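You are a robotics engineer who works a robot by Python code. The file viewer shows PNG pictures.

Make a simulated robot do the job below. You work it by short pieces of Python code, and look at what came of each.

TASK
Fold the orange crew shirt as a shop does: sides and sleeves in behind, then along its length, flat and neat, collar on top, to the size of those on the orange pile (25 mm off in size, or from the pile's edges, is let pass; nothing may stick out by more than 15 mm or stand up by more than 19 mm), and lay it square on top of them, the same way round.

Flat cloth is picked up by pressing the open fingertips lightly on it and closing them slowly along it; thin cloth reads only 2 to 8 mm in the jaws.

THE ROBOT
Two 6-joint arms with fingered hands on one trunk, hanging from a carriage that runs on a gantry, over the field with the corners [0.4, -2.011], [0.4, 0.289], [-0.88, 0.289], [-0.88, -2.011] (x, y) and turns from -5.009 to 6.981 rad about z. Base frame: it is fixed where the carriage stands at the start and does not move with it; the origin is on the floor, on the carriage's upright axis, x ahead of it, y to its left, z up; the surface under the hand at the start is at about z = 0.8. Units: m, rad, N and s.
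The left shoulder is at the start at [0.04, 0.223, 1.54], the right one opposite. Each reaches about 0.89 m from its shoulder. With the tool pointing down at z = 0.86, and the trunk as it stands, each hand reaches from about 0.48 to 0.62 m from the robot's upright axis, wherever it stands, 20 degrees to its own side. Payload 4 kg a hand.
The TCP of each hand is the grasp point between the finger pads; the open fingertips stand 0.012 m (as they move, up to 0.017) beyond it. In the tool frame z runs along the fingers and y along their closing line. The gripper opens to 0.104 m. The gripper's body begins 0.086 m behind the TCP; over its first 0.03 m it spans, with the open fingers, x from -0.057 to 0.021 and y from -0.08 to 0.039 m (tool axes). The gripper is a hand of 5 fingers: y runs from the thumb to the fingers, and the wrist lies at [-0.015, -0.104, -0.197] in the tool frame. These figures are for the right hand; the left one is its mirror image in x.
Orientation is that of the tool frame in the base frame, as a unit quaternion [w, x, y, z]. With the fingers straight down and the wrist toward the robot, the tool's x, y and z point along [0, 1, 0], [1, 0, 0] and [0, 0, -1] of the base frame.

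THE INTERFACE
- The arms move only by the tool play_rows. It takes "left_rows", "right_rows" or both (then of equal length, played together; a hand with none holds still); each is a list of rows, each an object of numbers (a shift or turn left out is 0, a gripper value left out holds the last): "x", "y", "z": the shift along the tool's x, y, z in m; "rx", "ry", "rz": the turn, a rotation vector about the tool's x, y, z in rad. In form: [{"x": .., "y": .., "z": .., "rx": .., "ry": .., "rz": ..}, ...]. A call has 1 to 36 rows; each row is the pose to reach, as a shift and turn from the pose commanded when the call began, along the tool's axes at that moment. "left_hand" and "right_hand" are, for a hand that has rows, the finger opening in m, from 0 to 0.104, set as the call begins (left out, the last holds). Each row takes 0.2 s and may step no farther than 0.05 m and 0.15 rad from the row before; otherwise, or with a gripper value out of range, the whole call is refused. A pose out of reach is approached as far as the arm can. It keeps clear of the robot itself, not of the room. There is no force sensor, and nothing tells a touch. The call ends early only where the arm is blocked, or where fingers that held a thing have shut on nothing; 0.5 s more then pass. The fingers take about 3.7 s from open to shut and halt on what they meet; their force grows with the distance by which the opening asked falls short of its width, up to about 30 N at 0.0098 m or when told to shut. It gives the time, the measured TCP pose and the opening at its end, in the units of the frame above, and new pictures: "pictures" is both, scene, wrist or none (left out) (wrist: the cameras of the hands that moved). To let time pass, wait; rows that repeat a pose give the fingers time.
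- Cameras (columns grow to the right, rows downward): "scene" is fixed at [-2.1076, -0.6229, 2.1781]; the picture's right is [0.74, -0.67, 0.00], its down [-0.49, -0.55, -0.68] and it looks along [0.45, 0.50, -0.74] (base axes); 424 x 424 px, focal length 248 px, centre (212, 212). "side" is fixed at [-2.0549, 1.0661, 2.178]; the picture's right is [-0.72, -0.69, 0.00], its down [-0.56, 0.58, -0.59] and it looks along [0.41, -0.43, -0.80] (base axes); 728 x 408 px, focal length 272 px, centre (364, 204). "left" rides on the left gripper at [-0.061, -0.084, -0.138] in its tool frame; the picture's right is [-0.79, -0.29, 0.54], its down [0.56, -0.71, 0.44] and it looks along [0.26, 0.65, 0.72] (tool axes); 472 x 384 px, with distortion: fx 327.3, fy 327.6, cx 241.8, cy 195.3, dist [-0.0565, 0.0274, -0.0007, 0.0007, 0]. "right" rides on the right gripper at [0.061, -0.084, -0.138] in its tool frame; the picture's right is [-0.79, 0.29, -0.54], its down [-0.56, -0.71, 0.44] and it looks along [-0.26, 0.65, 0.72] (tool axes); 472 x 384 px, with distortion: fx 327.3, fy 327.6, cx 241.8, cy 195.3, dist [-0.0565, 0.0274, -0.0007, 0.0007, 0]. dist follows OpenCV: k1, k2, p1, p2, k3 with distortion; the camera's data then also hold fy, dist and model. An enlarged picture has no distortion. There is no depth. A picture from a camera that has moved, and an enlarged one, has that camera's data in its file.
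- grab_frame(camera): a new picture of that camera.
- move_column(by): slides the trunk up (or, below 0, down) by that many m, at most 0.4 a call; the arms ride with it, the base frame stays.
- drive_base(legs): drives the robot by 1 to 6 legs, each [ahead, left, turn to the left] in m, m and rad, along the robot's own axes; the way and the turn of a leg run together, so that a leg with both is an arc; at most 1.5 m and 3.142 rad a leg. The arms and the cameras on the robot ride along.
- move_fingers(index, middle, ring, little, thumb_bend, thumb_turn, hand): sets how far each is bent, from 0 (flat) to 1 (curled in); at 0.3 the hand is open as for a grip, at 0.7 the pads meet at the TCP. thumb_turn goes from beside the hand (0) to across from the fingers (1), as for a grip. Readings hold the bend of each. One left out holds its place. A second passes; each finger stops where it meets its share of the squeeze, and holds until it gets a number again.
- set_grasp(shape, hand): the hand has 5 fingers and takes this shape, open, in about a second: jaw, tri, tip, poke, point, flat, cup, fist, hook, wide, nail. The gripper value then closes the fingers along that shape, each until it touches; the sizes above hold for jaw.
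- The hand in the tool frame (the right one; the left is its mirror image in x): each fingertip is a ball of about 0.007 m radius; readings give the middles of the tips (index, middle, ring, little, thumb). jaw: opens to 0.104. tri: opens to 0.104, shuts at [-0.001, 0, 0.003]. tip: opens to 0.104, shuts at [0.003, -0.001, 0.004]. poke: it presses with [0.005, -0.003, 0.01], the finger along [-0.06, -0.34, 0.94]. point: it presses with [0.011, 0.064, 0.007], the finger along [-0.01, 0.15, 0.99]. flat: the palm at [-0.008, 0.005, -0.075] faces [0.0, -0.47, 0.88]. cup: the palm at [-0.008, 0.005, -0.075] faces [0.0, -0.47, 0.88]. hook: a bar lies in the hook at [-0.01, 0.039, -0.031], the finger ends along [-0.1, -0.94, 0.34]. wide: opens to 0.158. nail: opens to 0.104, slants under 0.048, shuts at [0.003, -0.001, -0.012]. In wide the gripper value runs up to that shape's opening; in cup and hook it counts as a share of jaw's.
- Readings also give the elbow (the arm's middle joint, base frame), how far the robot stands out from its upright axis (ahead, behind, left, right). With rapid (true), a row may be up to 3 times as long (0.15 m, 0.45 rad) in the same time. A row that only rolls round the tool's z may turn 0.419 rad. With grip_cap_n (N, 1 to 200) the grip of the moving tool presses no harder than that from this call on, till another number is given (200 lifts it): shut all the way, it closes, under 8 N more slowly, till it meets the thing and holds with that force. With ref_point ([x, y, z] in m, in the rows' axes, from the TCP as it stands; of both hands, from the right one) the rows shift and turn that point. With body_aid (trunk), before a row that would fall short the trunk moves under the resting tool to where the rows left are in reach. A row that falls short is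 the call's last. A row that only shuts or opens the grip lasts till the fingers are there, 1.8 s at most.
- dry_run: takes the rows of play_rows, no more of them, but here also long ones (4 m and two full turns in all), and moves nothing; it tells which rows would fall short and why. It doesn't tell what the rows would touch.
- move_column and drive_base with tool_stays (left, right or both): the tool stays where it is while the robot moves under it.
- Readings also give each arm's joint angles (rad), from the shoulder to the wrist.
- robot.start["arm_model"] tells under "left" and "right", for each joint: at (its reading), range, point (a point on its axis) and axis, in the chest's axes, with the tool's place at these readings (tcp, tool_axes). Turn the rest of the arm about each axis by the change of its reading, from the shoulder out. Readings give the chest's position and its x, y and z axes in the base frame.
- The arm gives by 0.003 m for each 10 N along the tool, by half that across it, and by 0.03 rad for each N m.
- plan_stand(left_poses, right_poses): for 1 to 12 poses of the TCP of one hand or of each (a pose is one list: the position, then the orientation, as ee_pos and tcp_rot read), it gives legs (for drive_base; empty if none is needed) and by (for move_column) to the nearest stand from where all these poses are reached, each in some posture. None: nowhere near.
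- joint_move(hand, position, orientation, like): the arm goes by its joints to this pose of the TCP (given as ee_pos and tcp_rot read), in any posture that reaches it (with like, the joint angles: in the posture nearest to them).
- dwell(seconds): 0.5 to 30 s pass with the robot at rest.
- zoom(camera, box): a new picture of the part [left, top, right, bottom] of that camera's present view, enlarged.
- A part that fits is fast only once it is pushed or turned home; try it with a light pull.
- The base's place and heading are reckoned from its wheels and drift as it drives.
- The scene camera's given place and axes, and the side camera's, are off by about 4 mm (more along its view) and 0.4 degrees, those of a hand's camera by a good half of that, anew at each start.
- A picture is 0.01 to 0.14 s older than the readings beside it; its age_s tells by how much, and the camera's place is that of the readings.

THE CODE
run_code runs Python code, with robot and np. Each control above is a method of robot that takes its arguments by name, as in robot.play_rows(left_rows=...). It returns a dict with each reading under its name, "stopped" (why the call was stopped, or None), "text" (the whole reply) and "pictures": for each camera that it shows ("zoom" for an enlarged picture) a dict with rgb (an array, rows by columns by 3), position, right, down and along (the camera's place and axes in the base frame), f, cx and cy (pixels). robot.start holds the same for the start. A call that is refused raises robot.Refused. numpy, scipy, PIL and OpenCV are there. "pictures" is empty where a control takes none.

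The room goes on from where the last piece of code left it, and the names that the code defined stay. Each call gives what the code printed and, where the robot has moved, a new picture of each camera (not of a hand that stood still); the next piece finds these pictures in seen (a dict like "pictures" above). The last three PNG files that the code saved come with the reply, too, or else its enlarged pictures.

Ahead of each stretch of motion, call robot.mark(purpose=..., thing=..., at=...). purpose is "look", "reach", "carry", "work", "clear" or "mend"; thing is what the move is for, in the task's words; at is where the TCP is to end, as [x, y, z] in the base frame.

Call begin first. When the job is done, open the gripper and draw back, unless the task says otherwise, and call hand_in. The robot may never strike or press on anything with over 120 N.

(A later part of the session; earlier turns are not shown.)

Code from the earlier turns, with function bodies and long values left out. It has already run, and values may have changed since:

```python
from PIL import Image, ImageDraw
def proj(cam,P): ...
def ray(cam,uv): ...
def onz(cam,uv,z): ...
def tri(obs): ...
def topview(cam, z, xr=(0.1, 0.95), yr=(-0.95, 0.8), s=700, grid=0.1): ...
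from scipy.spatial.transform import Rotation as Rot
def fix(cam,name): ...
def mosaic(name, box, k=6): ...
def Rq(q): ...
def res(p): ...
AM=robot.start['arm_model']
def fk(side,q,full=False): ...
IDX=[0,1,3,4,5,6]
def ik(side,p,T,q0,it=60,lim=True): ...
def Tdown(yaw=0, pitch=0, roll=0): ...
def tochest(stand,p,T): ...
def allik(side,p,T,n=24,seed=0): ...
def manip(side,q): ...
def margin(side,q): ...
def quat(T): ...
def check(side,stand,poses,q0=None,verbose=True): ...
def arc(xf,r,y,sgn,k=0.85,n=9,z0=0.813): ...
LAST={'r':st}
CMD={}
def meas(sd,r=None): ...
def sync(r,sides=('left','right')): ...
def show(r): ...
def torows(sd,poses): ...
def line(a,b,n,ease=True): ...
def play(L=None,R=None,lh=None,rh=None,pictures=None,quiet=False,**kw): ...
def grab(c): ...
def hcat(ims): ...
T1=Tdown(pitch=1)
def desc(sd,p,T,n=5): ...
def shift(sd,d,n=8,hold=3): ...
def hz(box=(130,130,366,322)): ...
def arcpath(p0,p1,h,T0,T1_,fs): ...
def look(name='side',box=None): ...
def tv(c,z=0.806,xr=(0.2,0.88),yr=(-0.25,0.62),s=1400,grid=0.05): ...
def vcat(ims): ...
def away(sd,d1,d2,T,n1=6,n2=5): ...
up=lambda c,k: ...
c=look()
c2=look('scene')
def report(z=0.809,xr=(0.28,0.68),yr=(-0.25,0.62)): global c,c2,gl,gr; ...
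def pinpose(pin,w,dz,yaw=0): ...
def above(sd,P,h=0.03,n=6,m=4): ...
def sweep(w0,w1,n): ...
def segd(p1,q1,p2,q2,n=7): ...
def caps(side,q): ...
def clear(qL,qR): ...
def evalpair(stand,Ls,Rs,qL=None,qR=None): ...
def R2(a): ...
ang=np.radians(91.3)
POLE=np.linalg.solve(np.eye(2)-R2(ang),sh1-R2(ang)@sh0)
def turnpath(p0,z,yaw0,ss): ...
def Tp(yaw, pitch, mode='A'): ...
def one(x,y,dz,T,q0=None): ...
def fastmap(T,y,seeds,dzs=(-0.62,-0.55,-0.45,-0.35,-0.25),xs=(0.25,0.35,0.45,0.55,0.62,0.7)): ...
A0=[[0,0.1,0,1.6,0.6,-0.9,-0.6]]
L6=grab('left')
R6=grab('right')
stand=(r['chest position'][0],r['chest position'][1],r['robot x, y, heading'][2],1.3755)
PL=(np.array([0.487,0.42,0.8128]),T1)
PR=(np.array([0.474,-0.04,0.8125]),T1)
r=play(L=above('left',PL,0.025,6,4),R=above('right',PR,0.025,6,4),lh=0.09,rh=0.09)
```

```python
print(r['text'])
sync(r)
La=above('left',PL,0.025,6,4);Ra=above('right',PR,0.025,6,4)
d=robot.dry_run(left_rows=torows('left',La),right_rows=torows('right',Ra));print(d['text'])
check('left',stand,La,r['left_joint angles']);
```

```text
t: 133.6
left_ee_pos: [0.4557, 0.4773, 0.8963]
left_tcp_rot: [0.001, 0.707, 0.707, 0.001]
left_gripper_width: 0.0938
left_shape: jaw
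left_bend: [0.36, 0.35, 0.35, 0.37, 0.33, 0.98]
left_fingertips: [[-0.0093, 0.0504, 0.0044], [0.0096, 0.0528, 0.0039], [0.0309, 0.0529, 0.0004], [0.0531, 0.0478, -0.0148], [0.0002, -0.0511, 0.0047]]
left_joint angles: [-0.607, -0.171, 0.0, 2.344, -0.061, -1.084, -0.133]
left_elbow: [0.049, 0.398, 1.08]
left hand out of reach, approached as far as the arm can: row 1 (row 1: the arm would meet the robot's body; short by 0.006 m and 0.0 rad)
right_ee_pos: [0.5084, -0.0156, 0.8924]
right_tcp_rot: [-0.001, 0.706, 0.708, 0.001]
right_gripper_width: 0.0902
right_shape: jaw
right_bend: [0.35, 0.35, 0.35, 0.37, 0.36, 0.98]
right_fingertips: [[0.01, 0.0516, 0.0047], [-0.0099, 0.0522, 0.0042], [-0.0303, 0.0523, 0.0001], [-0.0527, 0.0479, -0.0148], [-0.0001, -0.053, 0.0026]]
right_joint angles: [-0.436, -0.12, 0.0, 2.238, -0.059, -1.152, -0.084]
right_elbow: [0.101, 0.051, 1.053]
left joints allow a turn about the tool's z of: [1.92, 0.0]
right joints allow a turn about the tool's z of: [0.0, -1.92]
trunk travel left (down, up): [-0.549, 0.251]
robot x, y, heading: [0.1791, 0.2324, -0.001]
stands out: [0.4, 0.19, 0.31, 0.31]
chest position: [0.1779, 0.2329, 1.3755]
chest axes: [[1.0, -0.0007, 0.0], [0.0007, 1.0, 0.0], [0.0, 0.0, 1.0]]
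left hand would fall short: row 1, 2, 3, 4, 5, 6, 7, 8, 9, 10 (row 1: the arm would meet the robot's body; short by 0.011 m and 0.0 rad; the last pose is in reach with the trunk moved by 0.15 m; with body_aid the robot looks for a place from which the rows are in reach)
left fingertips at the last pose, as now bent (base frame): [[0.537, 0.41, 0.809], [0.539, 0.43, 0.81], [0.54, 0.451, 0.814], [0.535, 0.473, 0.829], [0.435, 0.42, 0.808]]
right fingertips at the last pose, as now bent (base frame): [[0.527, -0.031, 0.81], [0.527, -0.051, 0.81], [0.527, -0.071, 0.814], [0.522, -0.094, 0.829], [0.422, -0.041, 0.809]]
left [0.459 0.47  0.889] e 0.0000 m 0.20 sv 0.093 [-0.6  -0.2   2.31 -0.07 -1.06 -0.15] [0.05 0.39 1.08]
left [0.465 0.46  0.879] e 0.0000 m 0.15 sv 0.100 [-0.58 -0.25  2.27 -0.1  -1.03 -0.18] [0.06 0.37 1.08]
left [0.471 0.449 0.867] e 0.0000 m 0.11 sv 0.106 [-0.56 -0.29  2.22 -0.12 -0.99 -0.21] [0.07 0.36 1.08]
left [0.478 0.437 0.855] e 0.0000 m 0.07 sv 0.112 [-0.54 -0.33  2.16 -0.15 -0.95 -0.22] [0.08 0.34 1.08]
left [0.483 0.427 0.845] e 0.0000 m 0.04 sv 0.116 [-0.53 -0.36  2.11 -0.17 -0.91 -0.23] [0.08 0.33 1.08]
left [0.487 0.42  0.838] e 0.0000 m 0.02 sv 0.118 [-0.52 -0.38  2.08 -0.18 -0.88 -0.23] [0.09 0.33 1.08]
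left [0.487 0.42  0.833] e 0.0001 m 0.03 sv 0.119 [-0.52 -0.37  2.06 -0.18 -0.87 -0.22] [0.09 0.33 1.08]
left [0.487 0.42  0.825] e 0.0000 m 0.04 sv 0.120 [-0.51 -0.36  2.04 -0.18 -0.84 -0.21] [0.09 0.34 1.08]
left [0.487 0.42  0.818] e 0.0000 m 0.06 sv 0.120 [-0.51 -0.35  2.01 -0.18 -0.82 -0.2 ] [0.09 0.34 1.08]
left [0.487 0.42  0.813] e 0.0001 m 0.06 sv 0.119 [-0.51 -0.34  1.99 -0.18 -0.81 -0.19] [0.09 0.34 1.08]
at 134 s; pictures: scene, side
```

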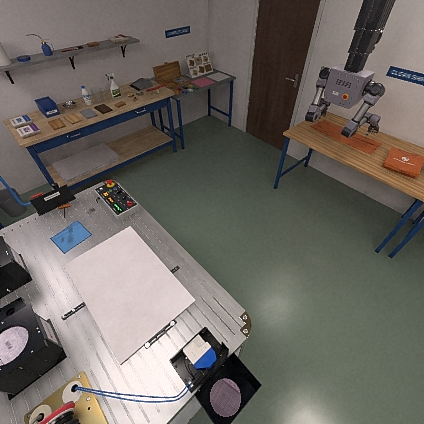

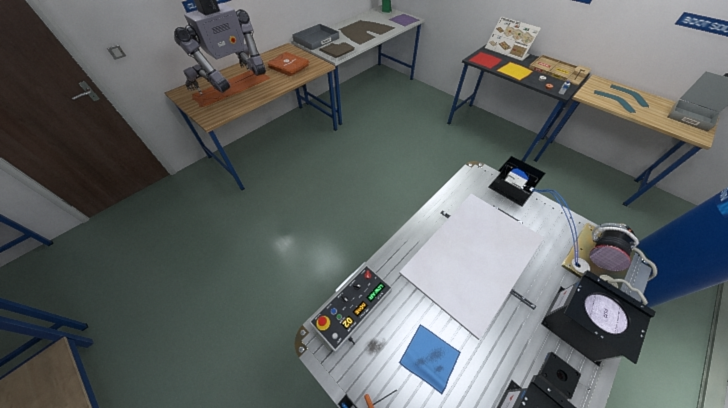

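```python
import re
def stand_now():
    r=LAST['r'];ax=r['chest axes'][0];return (r['chest position'][0],r['chest position'][1],np.arctan2(ax[1],ax[0]),r['chest position'][2])
def fkw(side,q,stand):
    p,T=fk(side,q);Rz=Rot.from_euler('z',stand[2]).as_matrix();return Rz@p+[stand[0],stand[1],stand[3]],Rz@T
sn=stand_now();q0=np.array(LAST['r']['left_joint angles'])
for j1 in(-0.6,-0.3,0,0.3,0.6,0.9):
    qs=[];qa_=q0.copy();qa_[1]=0;qs.append(qa_)
    qb_=np.array([j1,0,0,1.5,0,-0.9,0]);qs+=[qa_+(qb_-qa_)*s for s in np.linspace(0,1,7)[1:]]
    j2s=np.arange(-0.1,-0.4,-0.015)
    for j2 in j2s:
        q=qb_.copy();q[1]=j2;qs.append(q)
    d=robot.dry_run(left_rows=torows('left',[fkw('left',q,sn) for q in qs]))
    m=re.search(r'fall short: row (\d+).*?\((.*?);',d['text'])
    print(j1,(int(m.group(1)),j2s[int(m.group(1))-8].round(3),m.group(2)) if m else d['text'][:80])
```

```text
-0.6 (14, np.float64(-0.19), "row 14: the arm would meet the robot's body")
-0.3 (15, np.float64(-0.205), "row 15: the arm would meet the robot's body")
0 (16, np.float64(-0.22), "row 16: the arm would meet the robot's body")
0.3 (15, np.float64(-0.205), "row 15: the arm would meet the robot's body")
0.6 (22, np.float64(-0.31), "row 22: the arm would meet the robot's body")
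0.9 every row is in reach
left fingertips at the last pose, as now bent (base frame)
at 134 s; pictures: scene, side
```

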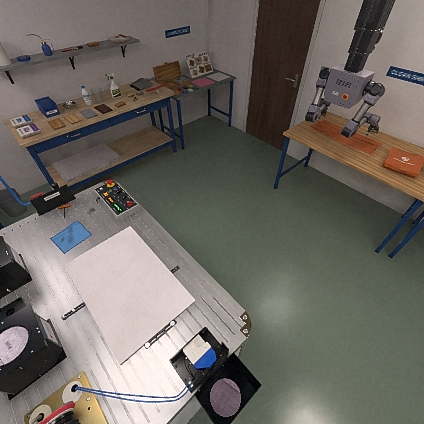

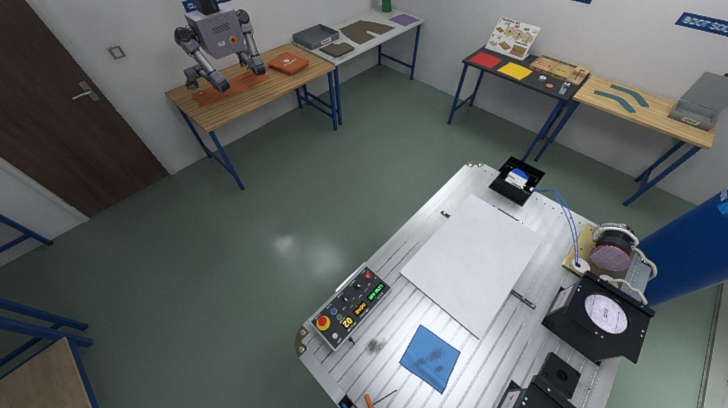

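```python
def mk(side):
    m=AM[side];ax=np.array(m['axis'])[IDX];ax/=np.linalg.norm(ax,axis=1)[:,None]
    K=np.array([[[0,-a[2],a[1]],[a[2],0,-a[0]],[-a[1],a[0],0]] for a in ax])
    return dict(ax=ax,K=K,K2=K@K,pt=np.array(m['point'])[IDX],at=np.array(m['at'])[IDX],tcp=np.array(m['tcp']),T=Rot.from_matrix(np.array(m['tool_axes']).T).as_matrix(),rg=np.array(m['range'])[IDX])
MM={s_:mk(s_) for s_ in('left','right')}
def fkb(side,Q):
    m=MM[side];n=len(Q);R=np.tile(np.eye(3),(n,1,1));t=np.zeros((n,3));P=[];A_=[]
    for i in range(6):
        P.append(R@m['pt'][i]+t);A_.append(R@m['ax'][i]);d=(Q[:,i]-m['at'][i])[:,None,None]
        Ri=np.eye(3)+np.sin(d)*m['K'][i]+(1-np.cos(d))*m['K2'][i]
        t=t+np.einsum('nij,nj->ni',R,m['pt'][i]-Ri@m['pt'][i]);R=R@Ri
    return R@m['tcp']+t,R@m['T'],np.stack(P,1),np.stack(A_,1)
def ikb(side,p,T,Q,it=40):
    Q=Q.copy()
    for _ in range(it):
        pc,Tc,P,A_=fkb(side,Q)
        e=np.c_[p-pc,0.3*Rot.from_matrix(T@Tc.transpose(0,2,1)).as_rotvec()]
        J=np.concatenate([np.cross(A_,pc[:,None]-P),0.3*A_],2).transpose(0,2,1)
        dq=(J.transpose(0,2,1)@np.linalg.solve(J@J.transpose(0,2,1)+1e-4*np.eye(6),e[...,None]))[...,0]
        Q+=dq*np.minimum(1,0.5/(np.abs(dq).max(1)+1e-9))[:,None]
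    Q=(Q+np.pi)%(2*np.pi)-np.pi
    return Q,np.linalg.norm(e,axis=1),np.linalg.svd(J,compute_uv=False)[:,-1]
def marg(Q):
    rg=MM['left']['rg'];m=np.minimum(Q-rg[:,0],rg[:,1]-Q).min(1)
    return np.minimum(m,Q[:,1]-np.interp(Q[:,0],[-0.6,-0.3,0.3,0.6,0.9],[-0.165,-0.185,-0.19,-0.29,-0.4]))
def margin(side,q):return marg(np.array(q)[IDX][None])[0]
xs=np.arange(0.25,0.76,0.05);dzs=np.arange(-0.65,-0.09,0.07)
def wsmap(T,y):
    G=np.array([[x,y,dz] for dz in dzs for x in xs]);out={}
    for nm,seeds in(('A',[[0,0,1.6,0.3,-0.9,-0.3],[0,0,1.6,1.3,-0.9,-1.5]]),('B',[[0,0.3,1.6,-2.6,0.9,2.6],[0,0.3,1.6,-1.8,0.9,1.6]])):
        M=np.full(len(G),-9.)
        for s0 in seeds:
            Q,e,sv=ikb('left',G,T,np.tile(s0,(len(G),1)).astype(float))
            ok=(e<1e-3)&((Q[:,4]<0)==(nm=='A'));M=np.maximum(M,np.where(ok,marg(Q),-9))
        out[nm]=M.reshape(len(dzs),len(xs))
    return out
def pm(cases,y):
    maps=[wsmap(T,y) for _,T in cases]
    print('      '+''.join('%-26s'%n for n,_ in cases))
    for i in range(len(dzs))[::-1]:
        print('%5.2f '%dzs[i]+''.join(''.join('a' if m>0.02 else '.' for m in M['A'][i])+' '+''.join('B' if m>0.02 else '.' for m in M['B'][i])+'   ' for M in maps))
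for pitch in(0,45,-35):
    pm([('p%d yaw%d'%(pitch,yw),Tp(yw,pitch,'B' if pitch<0 else 'A')) for yw in(0,-15,-30,-45,-60,-90)],0.11)
```

```text
p0 yaw0                   p0 yaw-15                 p0 yaw-30                 p0 yaw-45                 p0 yaw-60                 p0 yaw-90                 
-0.16 .........aa ...........   ........aaa ...........   .......aaaa .......BBBB   ........aaa ......BBBBB   ........aa. .......BBB.   ........... ........B..   
-0.23 .........aa ...........   ........aaa ...........   ........aaa .....BBBBBB   .......aaaa .....BBBBBB   .......aaa. .....BBBBB.   ........a.. .......BB..   
-0.30 .........aa ...........   .........aa ...........   ........aaa ..BBBBBBBBB   .......aaaa ..BBBBBBBBB   ......aaaa. .BBBBBBBBB.   .......aa.. ......BBB..   
-0.37 .........aa ...........   .........aa ...........   ........aaa ..BBBBBBBBB   .......aaa. .BBBBBBBBB.   ......aaaa. BBBBBBBBBB.   ......aaa.. BBBBBBBBB..   
-0.44 .........a. ...........   .........a. ...........   ........aa. BBBBBBBBBB.   .......aaa. BBBBBBBBBB.   ......aaa.. BBBBBBBBB..   .....aaa... BBBBBBBB...   
-0.51 .........a. ...........   ........aa. ...........   ........aa. BBBBBBBBB..   .......aa.. BBBBBBBBB..   ......aaa.. BBBBBBBBB..   ....aaaa... BBBBBBBB...   
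-0.58 ........a.. ...........   ........a.. ...........   .......aa.. BBBBBBBBB..   ......aa... BBBBBBBB...   .....aaa... BBBBBBBB...   ...aaaa.... BBBBBBB....   
-0.65 .......a... ...........   .......a... B......B...   .......a... BBBBBBB....   .....aa.... BBBBBBB....   ...aaaa.... BBBBBBB....   .aaaaa..... BBBBB......   
      p45 yaw0                  p45 yaw-15                p45 yaw-30                p45 yaw-45                p45 yaw-60                p45 yaw-90                
-0.16 ........... ...........   ..........a .......BBBB   ........aaa ......BBBBB   .....aaaaaa ...BBBBBBBB   ....aaaaaaa ..BBBBBBBBB   ..aaaaaaa.. BBBBBBBBB..   
-0.23 ........... ...........   ..........a .....BBBBBB   ........aaa ....BBBBBBB   ....aaaaaaa ..BBBBBBBBB   ....aaaaaaa BBBBBBBBBBB   .aaaaaaaa.. BBBBBBBBB..   
-0.30 ........... ...........   ..........a ..BBBBBBBBB   .......aaaa BBBBBBBBBBB   ...aaaaaaaa BBBBBBBBBBB   ..aaaaaaaaa BBBBBBBBBB.   aaaaaaaa... BBBBBBBB...   
-0.37 ..........a ...........   ..........a ....BBBBBBB   .....aaaaaa BBBBBBBBBBB   .aaaaaaaaaa BBBBBBBBBBB   aaaaaaaaaa. BBBBBBBBBB.   aaaaaaaa... BBBBBBB....   
-0.44 ........... ...........   .........aa .....BBBBBB   aaaaaaaaaaa BBBBBBBBBBB   aaaaaaaaaa. BBBBBBBBBB.   aaaaaaaaa.. BBBBBBBBB..   aaaaaaa.... BBBBBBB....   
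-0.51 ........... ........B..   aaa....aaa. .........B.   aaaaaaaaaa. BBBBBBBBBB.   aaaaaaaaa.. BBBBBBBBB..   aaaaaaaa... BBBBBBBB...   aaaaaa..... BBBBB......   
-0.58 ........... ...........   aaaaaaaaa.. ........B..   aaaaaaaa... BBBBBBBB...   aaaaaaaa... BBBBBBB....   aaaaaaa.... BBBBBB.....   aaaa....... BBBB.......   
-0.65 ........... ...........   aaaaaaa.... .....B.....   aaaaaa..... BBBBBB.....   aaaaa...... BBBBB......   aaaa....... BBBB.......   aa......... BB.........   
      p-35 yaw0                 p-35 yaw-15               p-35 yaw-30               p-35 yaw-45               p-35 yaw-60               p-35 yaw-90               
-0.16 ........a.. ...........   ........a.. ...........   ........a.. ...........   ........... ...........   ........... ...........   ........... ...........   
-0.23 ........a.. ...........   ........a.. ...........   ........a.. ........B..   ........... .......B...   ........... .......B...   ........... ...........   
-0.30 .......aa.. ...........   .......aa.. ...........   .......a... .......B...   .......a... .......B...   .......a... .......B...   ........... ......B....   
-0.37 .......a... ...........   ......aa... ...........   ......aa... .....BBB...   ......aa... .....BBB...   ......a.... .....BB....   ........... ...........   
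-0.44 .......a... ...........   ......aa... ...........   .....aaa... BBBBBBBB...   .....aa.... BBBBBBB....   .....aa.... BBBBBBB....   .....a..... .....B.....   
-0.51 ......a.... ...........   ......a.... ...........   .....aa.... BBBBBBB....   ....aaa.... BBBBBBB....   ...aaa..... BBBBBB.....   ....a...... .BBBB......   
-0.58 ......a.... ...........   .....aa.... ...........   .....a..... BBBBBB.....   ....aa..... BBBBBB.....   ..aaa...... BBBBB......   .aaa....... BBBB.......   
-0.65 .....a..... ...........   ........... ...........   ....a...... BBBBB......   ...aa...... BBBBB......   aaaa....... BBBB.......   aaa........ BB.........
at 134 s; pictures: none, as the robot has not moved
```

```python
_play=play
def play(L=None,R=None,dry=True,**kw):
    if dry:
        k={}
        if L:k['left_rows']=torows('left',L)
        if R:k['right_rows']=torows('right',R)
        d=robot.dry_run(**k)['text']
        if 'fall short' in d:raise RuntimeError(d)
    r=_play(L=L,R=R,**kw)
    if 'out of reach' in r['text'] or r['stopped']:
        print('SHORT',[l for l in r['text'].split('\n') if 'reach' in l]);sync(r,[s_ for s_,x in(('left',L),('right',R)) if x]);raise RuntimeError('short')
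    return r
PL=(np.array([0.487,0.428,0.8128]),Tdown(yaw=-32,pitch=1))
a=line(CMD['left'],([0.475,0.465,0.87],Tdown(yaw=-20)),4,False);a+=line(a[-1],(PL[0]+[0,0,0.025],PL[1]),4,False);a+=line(a[-1],PL,4)
o=check('left',stand_now(),a,LAST['r']['left_joint angles'],False);print([round(x[1],2) for x in o])
r=play(L=a,R=above('right',PR,0.025,8,4))
```

```text
[np.float64(0.04), np.float64(0.08), np.float64(0.12), np.float64(0.16), np.float64(0.14), np.float64(0.13), np.float64(0.11), np.float64(0.1), np.float64(0.1), np.float64(0.1), np.float64(0.11), np.float64(0.11)]
t 136.5 stopped None chest [0.178, 0.2328, 1.3758] base [0.179, 0.2324, -0.001]
  left [0.4875 0.4274 0.8146] dev [ 0.5 -0.6  1.8] rot [-0.002 -0.005 -0.   ] w 0.0897 bend [0.36, 0.35, 0.35, 0.37, 0.36, 0.98] tipz [0.8041 0.8049 0.8085 0.8236 0.8036]
  right [ 0.475  -0.0408  0.8147] dev [ 1.  -0.8  2.2] rot [-0.001 -0.001  0.003] w 0.0895 bend [0.35, 0.36, 0.35, 0.37, 0.36, 0.98] tipz [0.8039 0.8045 0.8086 0.8235 0.8027]
at 137 s; pictures: scene, right, left, side
```

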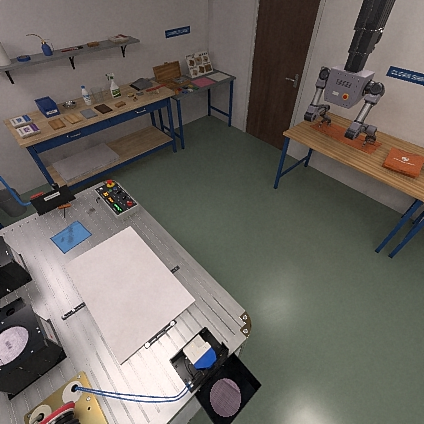

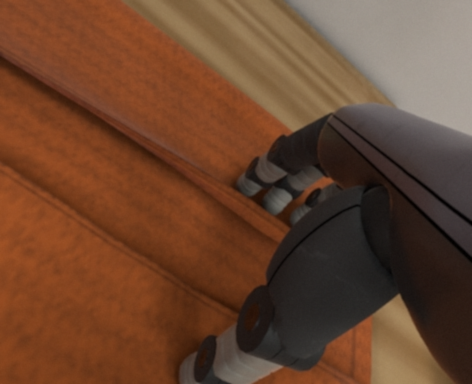

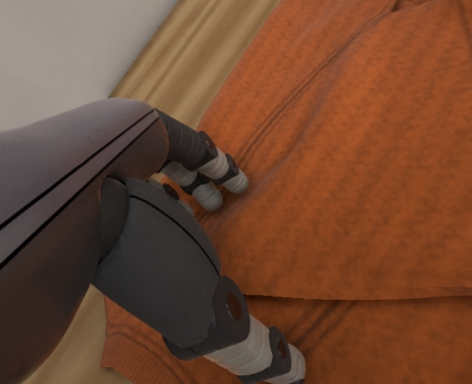

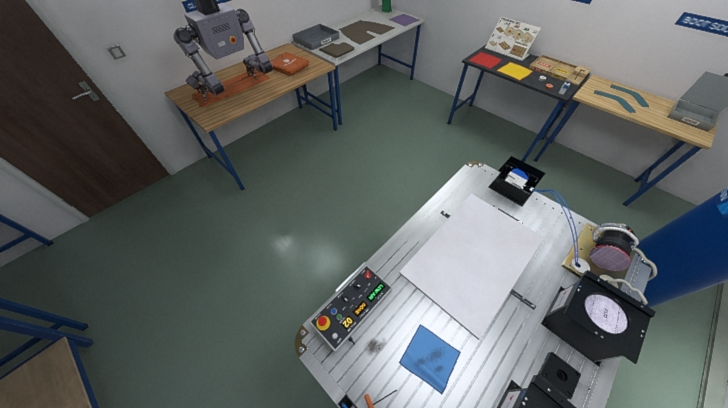

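```python
robot.mark(purpose='work',thing='orange crew shirt: turn the strip on the table, collar toward the front edge',at=[0.194,0.151,0.813])
def drive(legs):
    # keeps the commanded poses by carrying them with the chest
    s0=stand_now();r=robot.drive_base(legs=[[float(v) for v in l] for l in legs]);LAST['r']=r;s1=stand_now()
    Rz=Rot.from_euler('z',s1[2]-s0[2]).as_matrix()
    for sd in CMD:CMD[sd]=(Rz@(CMD[sd][0]-[s0[0],s0[1],0])+[s1[0],s1[1],0],Rz@CMD[sd][1])
    if r['stopped']:print(r['text'])
    show(r);return r
def polelegs(P,th):
    x,y,h,_=stand_now();c_=R2(-h)@(np.array(P)-[x,y]);return [[th*c_[1],-th*c_[0],th]]
th=np.radians(25);print(polelegs(POLE,th),POLE+R2(th)@(np.array(stand_now()[:2])-POLE))
r=drive(polelegs(POLE,th))
def report2(z=0.807,xr=(0.02,0.85),yr=(-0.25,0.62),s=1000):
    global c,c2
    c=look('side',[165,45,325,135]);c2=look('scene');vcat([up(c,1).resize((1280,720),Image.BICUBIC),up(c2,1).resize((1206,720),Image.BICUBIC)]).save('a.png')
    hcat([tv(c,z,xr,yr,s),tv(c2,z,xr,yr,s)]).save('b.png')
report2()
```

```text
[[np.float64(-0.03770221889274612), np.float64(-0.13005136893486305), np.float64(0.4363323129985824)]] [0.1693 0.0987]
t 138.8 stopped None chest [0.1695, 0.0976, 1.3755] base [0.1694, 0.0982, 0.435]
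  left [0.3685 0.405  0.8148] dev [1.2 0.  2. ] rot [ 0.002 -0.007  0.001] w 0.0902 bend [0.36, 0.36, 0.35, 0.37, 0.35, 0.98] tipz [0.805  0.8052 0.8088 0.8239 0.8031]
  right [ 0.5544 -0.0253  0.8152] dev [ 1.4 -0.5  2.7] rot [-0.004 -0.001  0.001] w 0.0909 bend [0.35, 0.35, 0.35, 0.37, 0.35, 0.99] tipz [0.8043 0.8045 0.8091 0.824  0.8048]
at 139 s; pictures: scene, right, left, side, a.png, b.png
```

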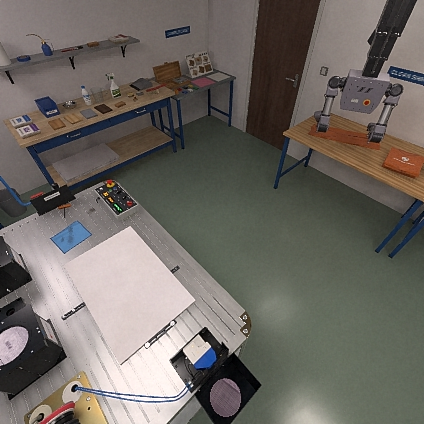

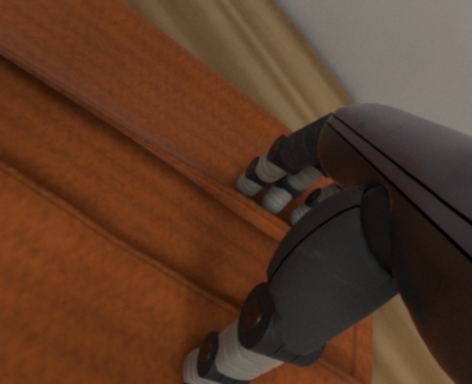

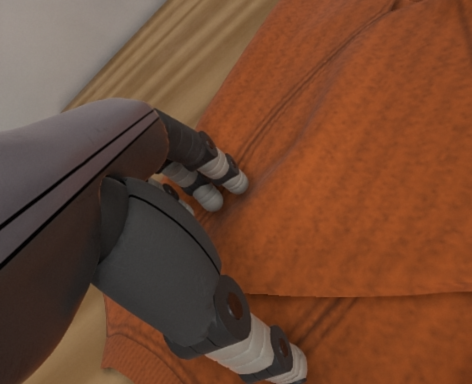

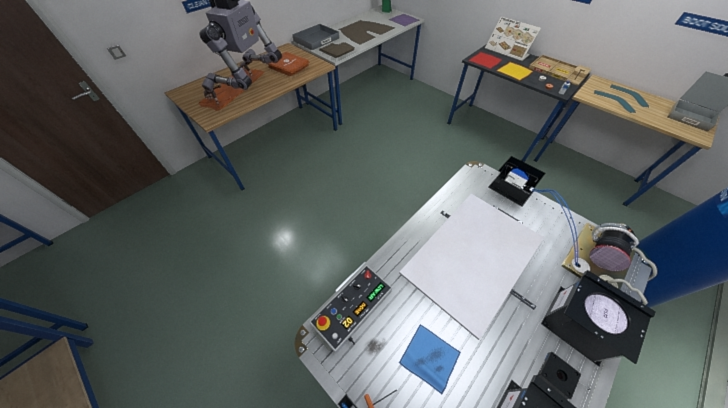

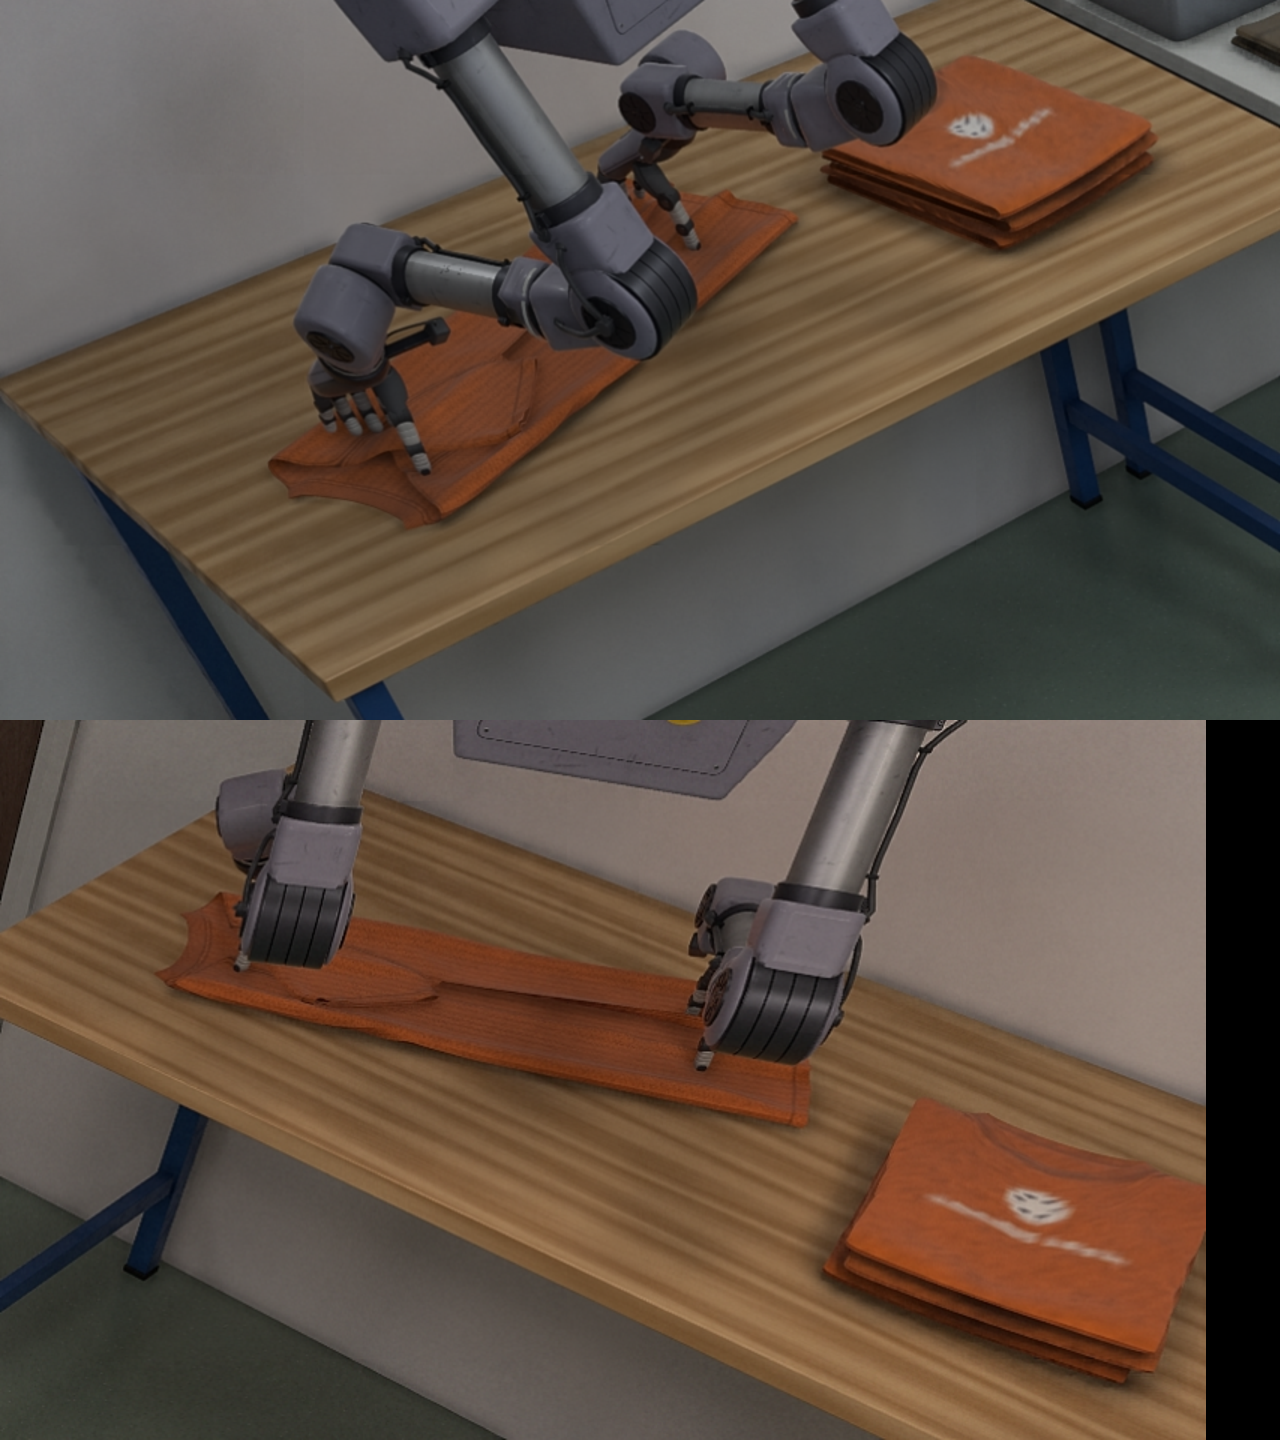

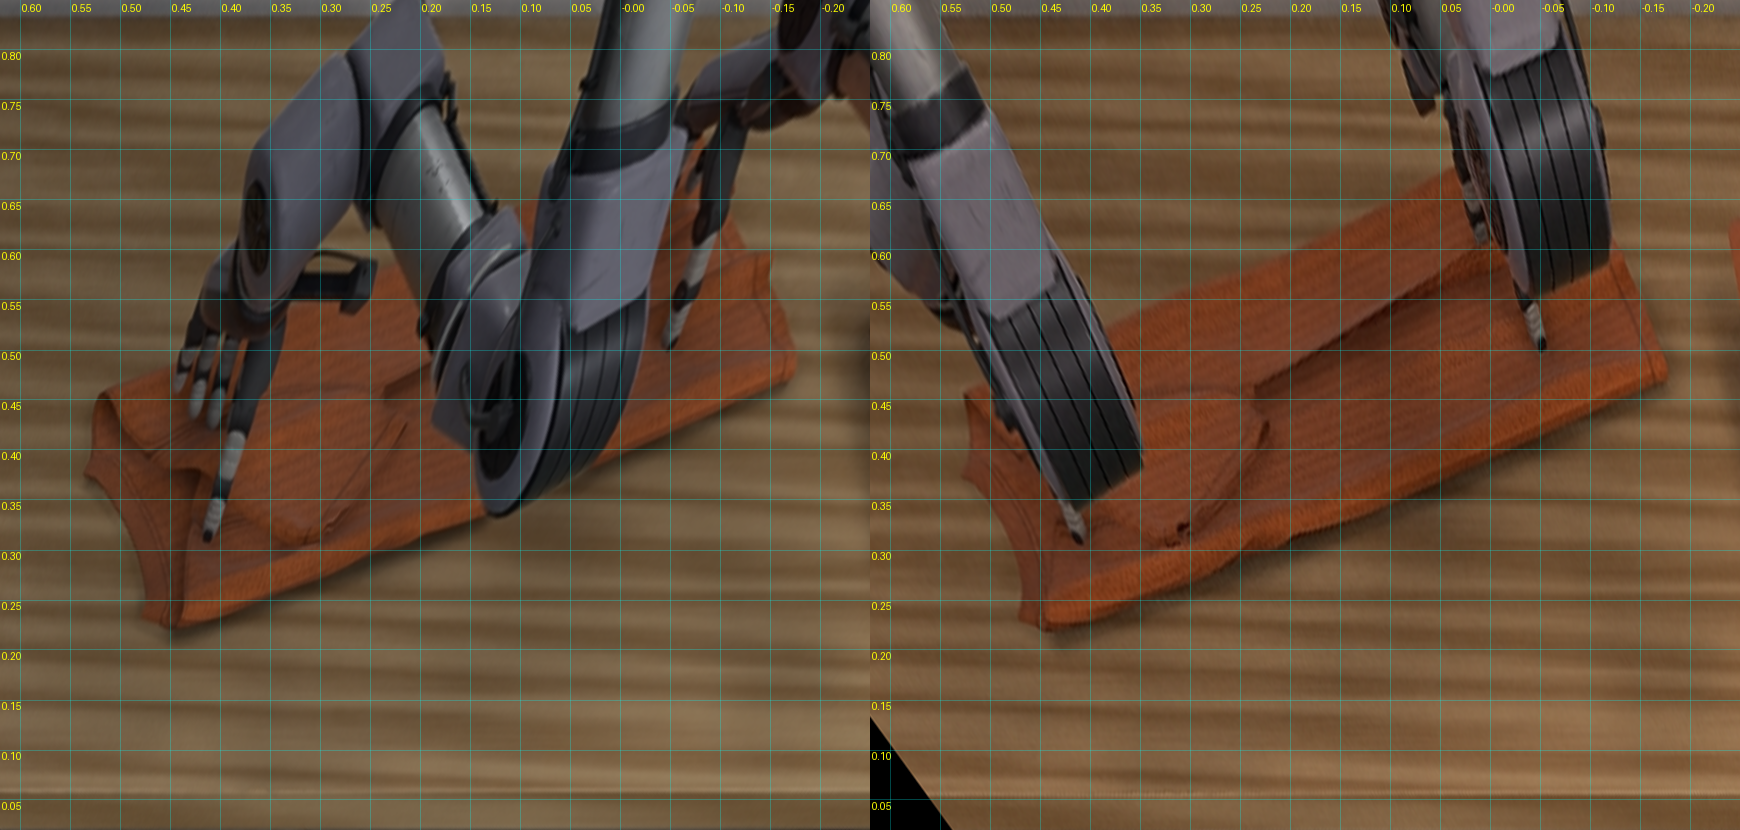

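```python
th=ang-stand_now()[2]-0.001
print(POLE+R2(th)@(np.array(stand_now()[:2])-POLE))
r=drive(polelegs(POLE,th));print(r['stands out'])
report2(yr=(-0.15,0.45))
```

```text
[ 0.3974 -0.154 ]
t 145.4 stopped None chest [0.3952, -0.1538, 1.3755] base [0.3939, -0.1525, 1.585]
  left [0.1949 0.1526 0.8153] dev [0.5 1.  2.5] rot [ 0.007 -0.001  0.   ] w 0.081 bend [0.38, 0.38, 0.43, 0.44, 0.39, 0.98] tipz [0.8056 0.8062 0.8092 0.822  0.8045]
  right [0.6634 0.1481 0.8158] dev [0.8 1.  3.3] rot [ 0.001 -0.002  0.002] w 0.0881 bend [0.38, 0.37, 0.42, 0.42, 0.36, 0.99] tipz [0.8046 0.8063 0.8099 0.8231 0.8046]
[0.39, 0.18, 0.32, 0.34]
at 145 s; pictures: scene, right, left, side, a.png, b.png
```

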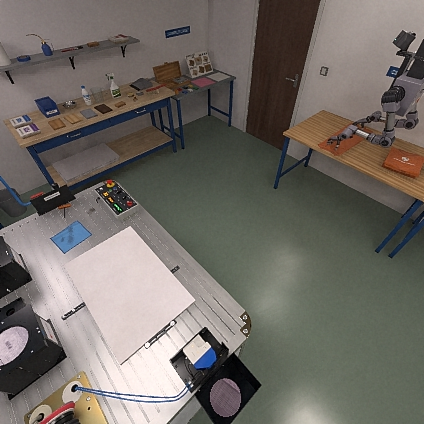

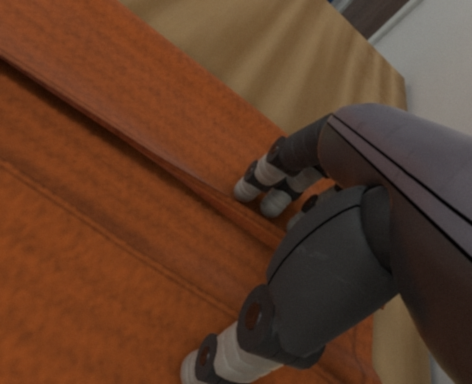

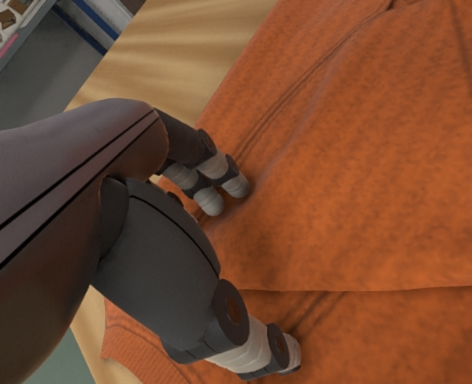

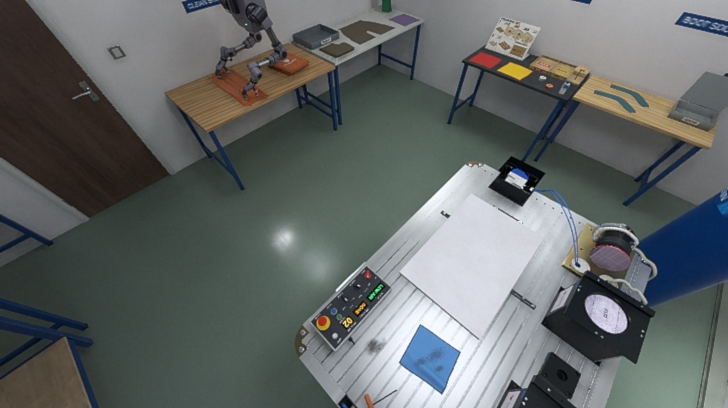

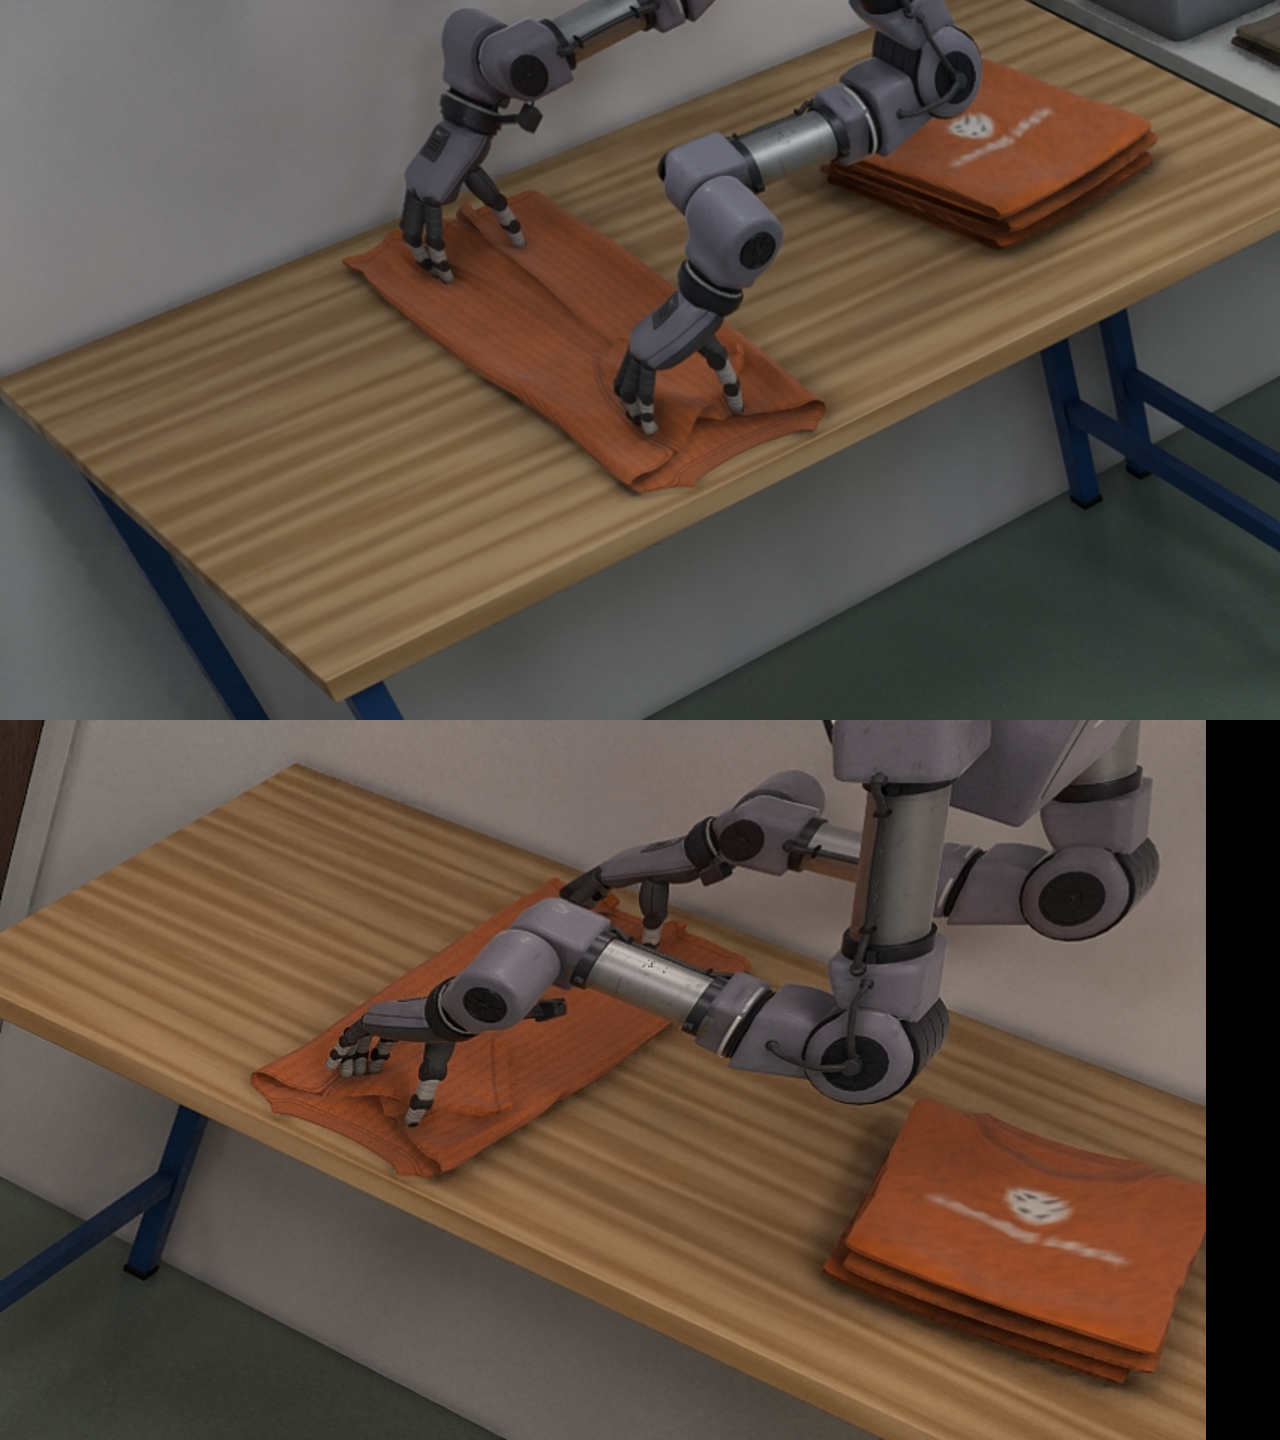

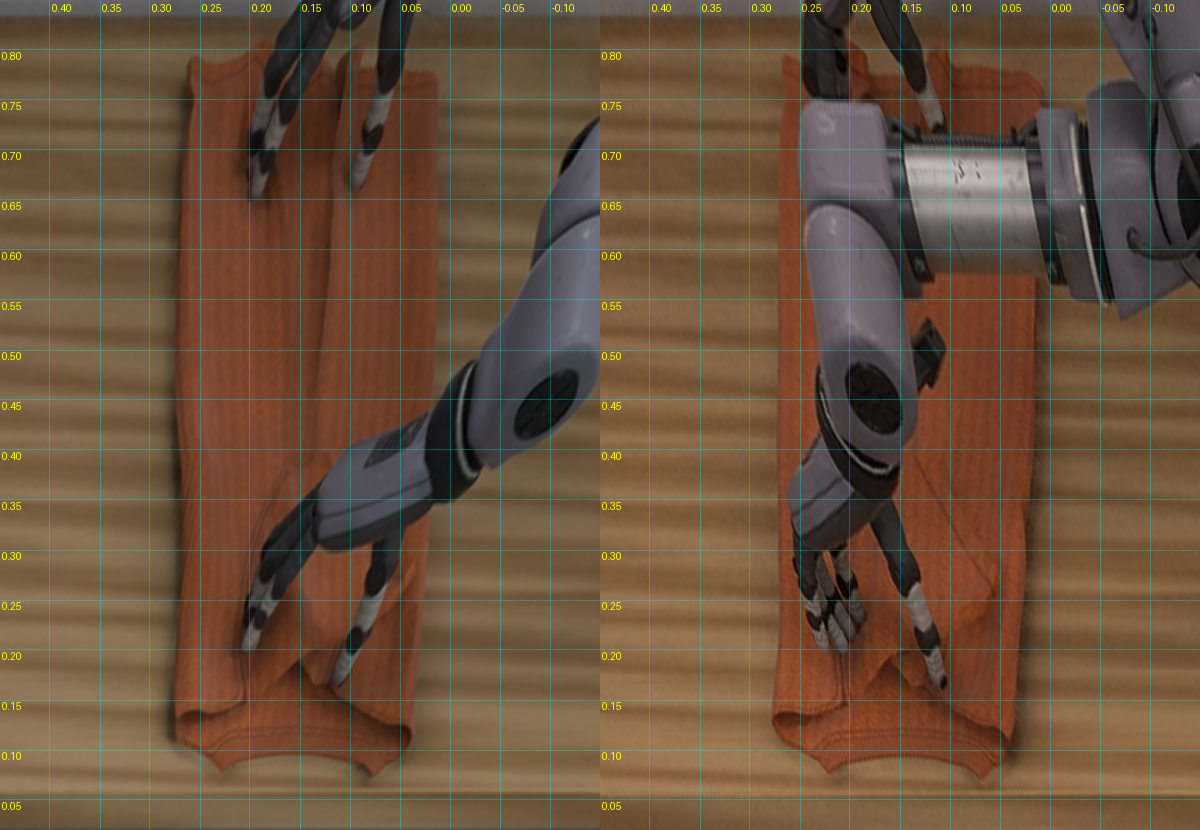

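```python
robot.mark(purpose='work',thing='orange crew shirt: stretch the strip flat across',at=[0.195,0.152,0.814])
r=play(L=shift('left',[0,0,0.0003],2,6),R=shift('right',[0,0,0.0012],2,6),lh=0.104,rh=0.1)
def closeup():
    a=fix(mosaic('side',[232,85,277,115]),'side');b=fix(mosaic('scene',[312,135,347,163]),'scene')
    hcat([up(a,3),up(b,3)]).save('c.png')
report2(yr=(-0.15,0.45));closeup()
```

```text
t 148.0 stopped None chest [0.3953, -0.154, 1.3755] base [0.3941, -0.1525, 1.585]
  left [0.195  0.1525 0.8157] dev [0.6 0.9 2.6] rot [ 0.007 -0.001  0.002] w 0.1026 bend [0.31, 0.3, 0.3, 0.33, 0.29, 0.98] tipz [0.8054 0.8072 0.8093 0.8275 0.8065]
  right [0.6635 0.1481 0.8173] dev [0.9 1.  3.6] rot [ 0.001 -0.002  0.002] w 0.0978 bend [0.31, 0.31, 0.32, 0.32, 0.13, 0.98] tipz [0.8066 0.8077 0.8118 0.8293 0.8078]
at 148 s; pictures: scene, right, left, side, a.png, b.png, c.png
```

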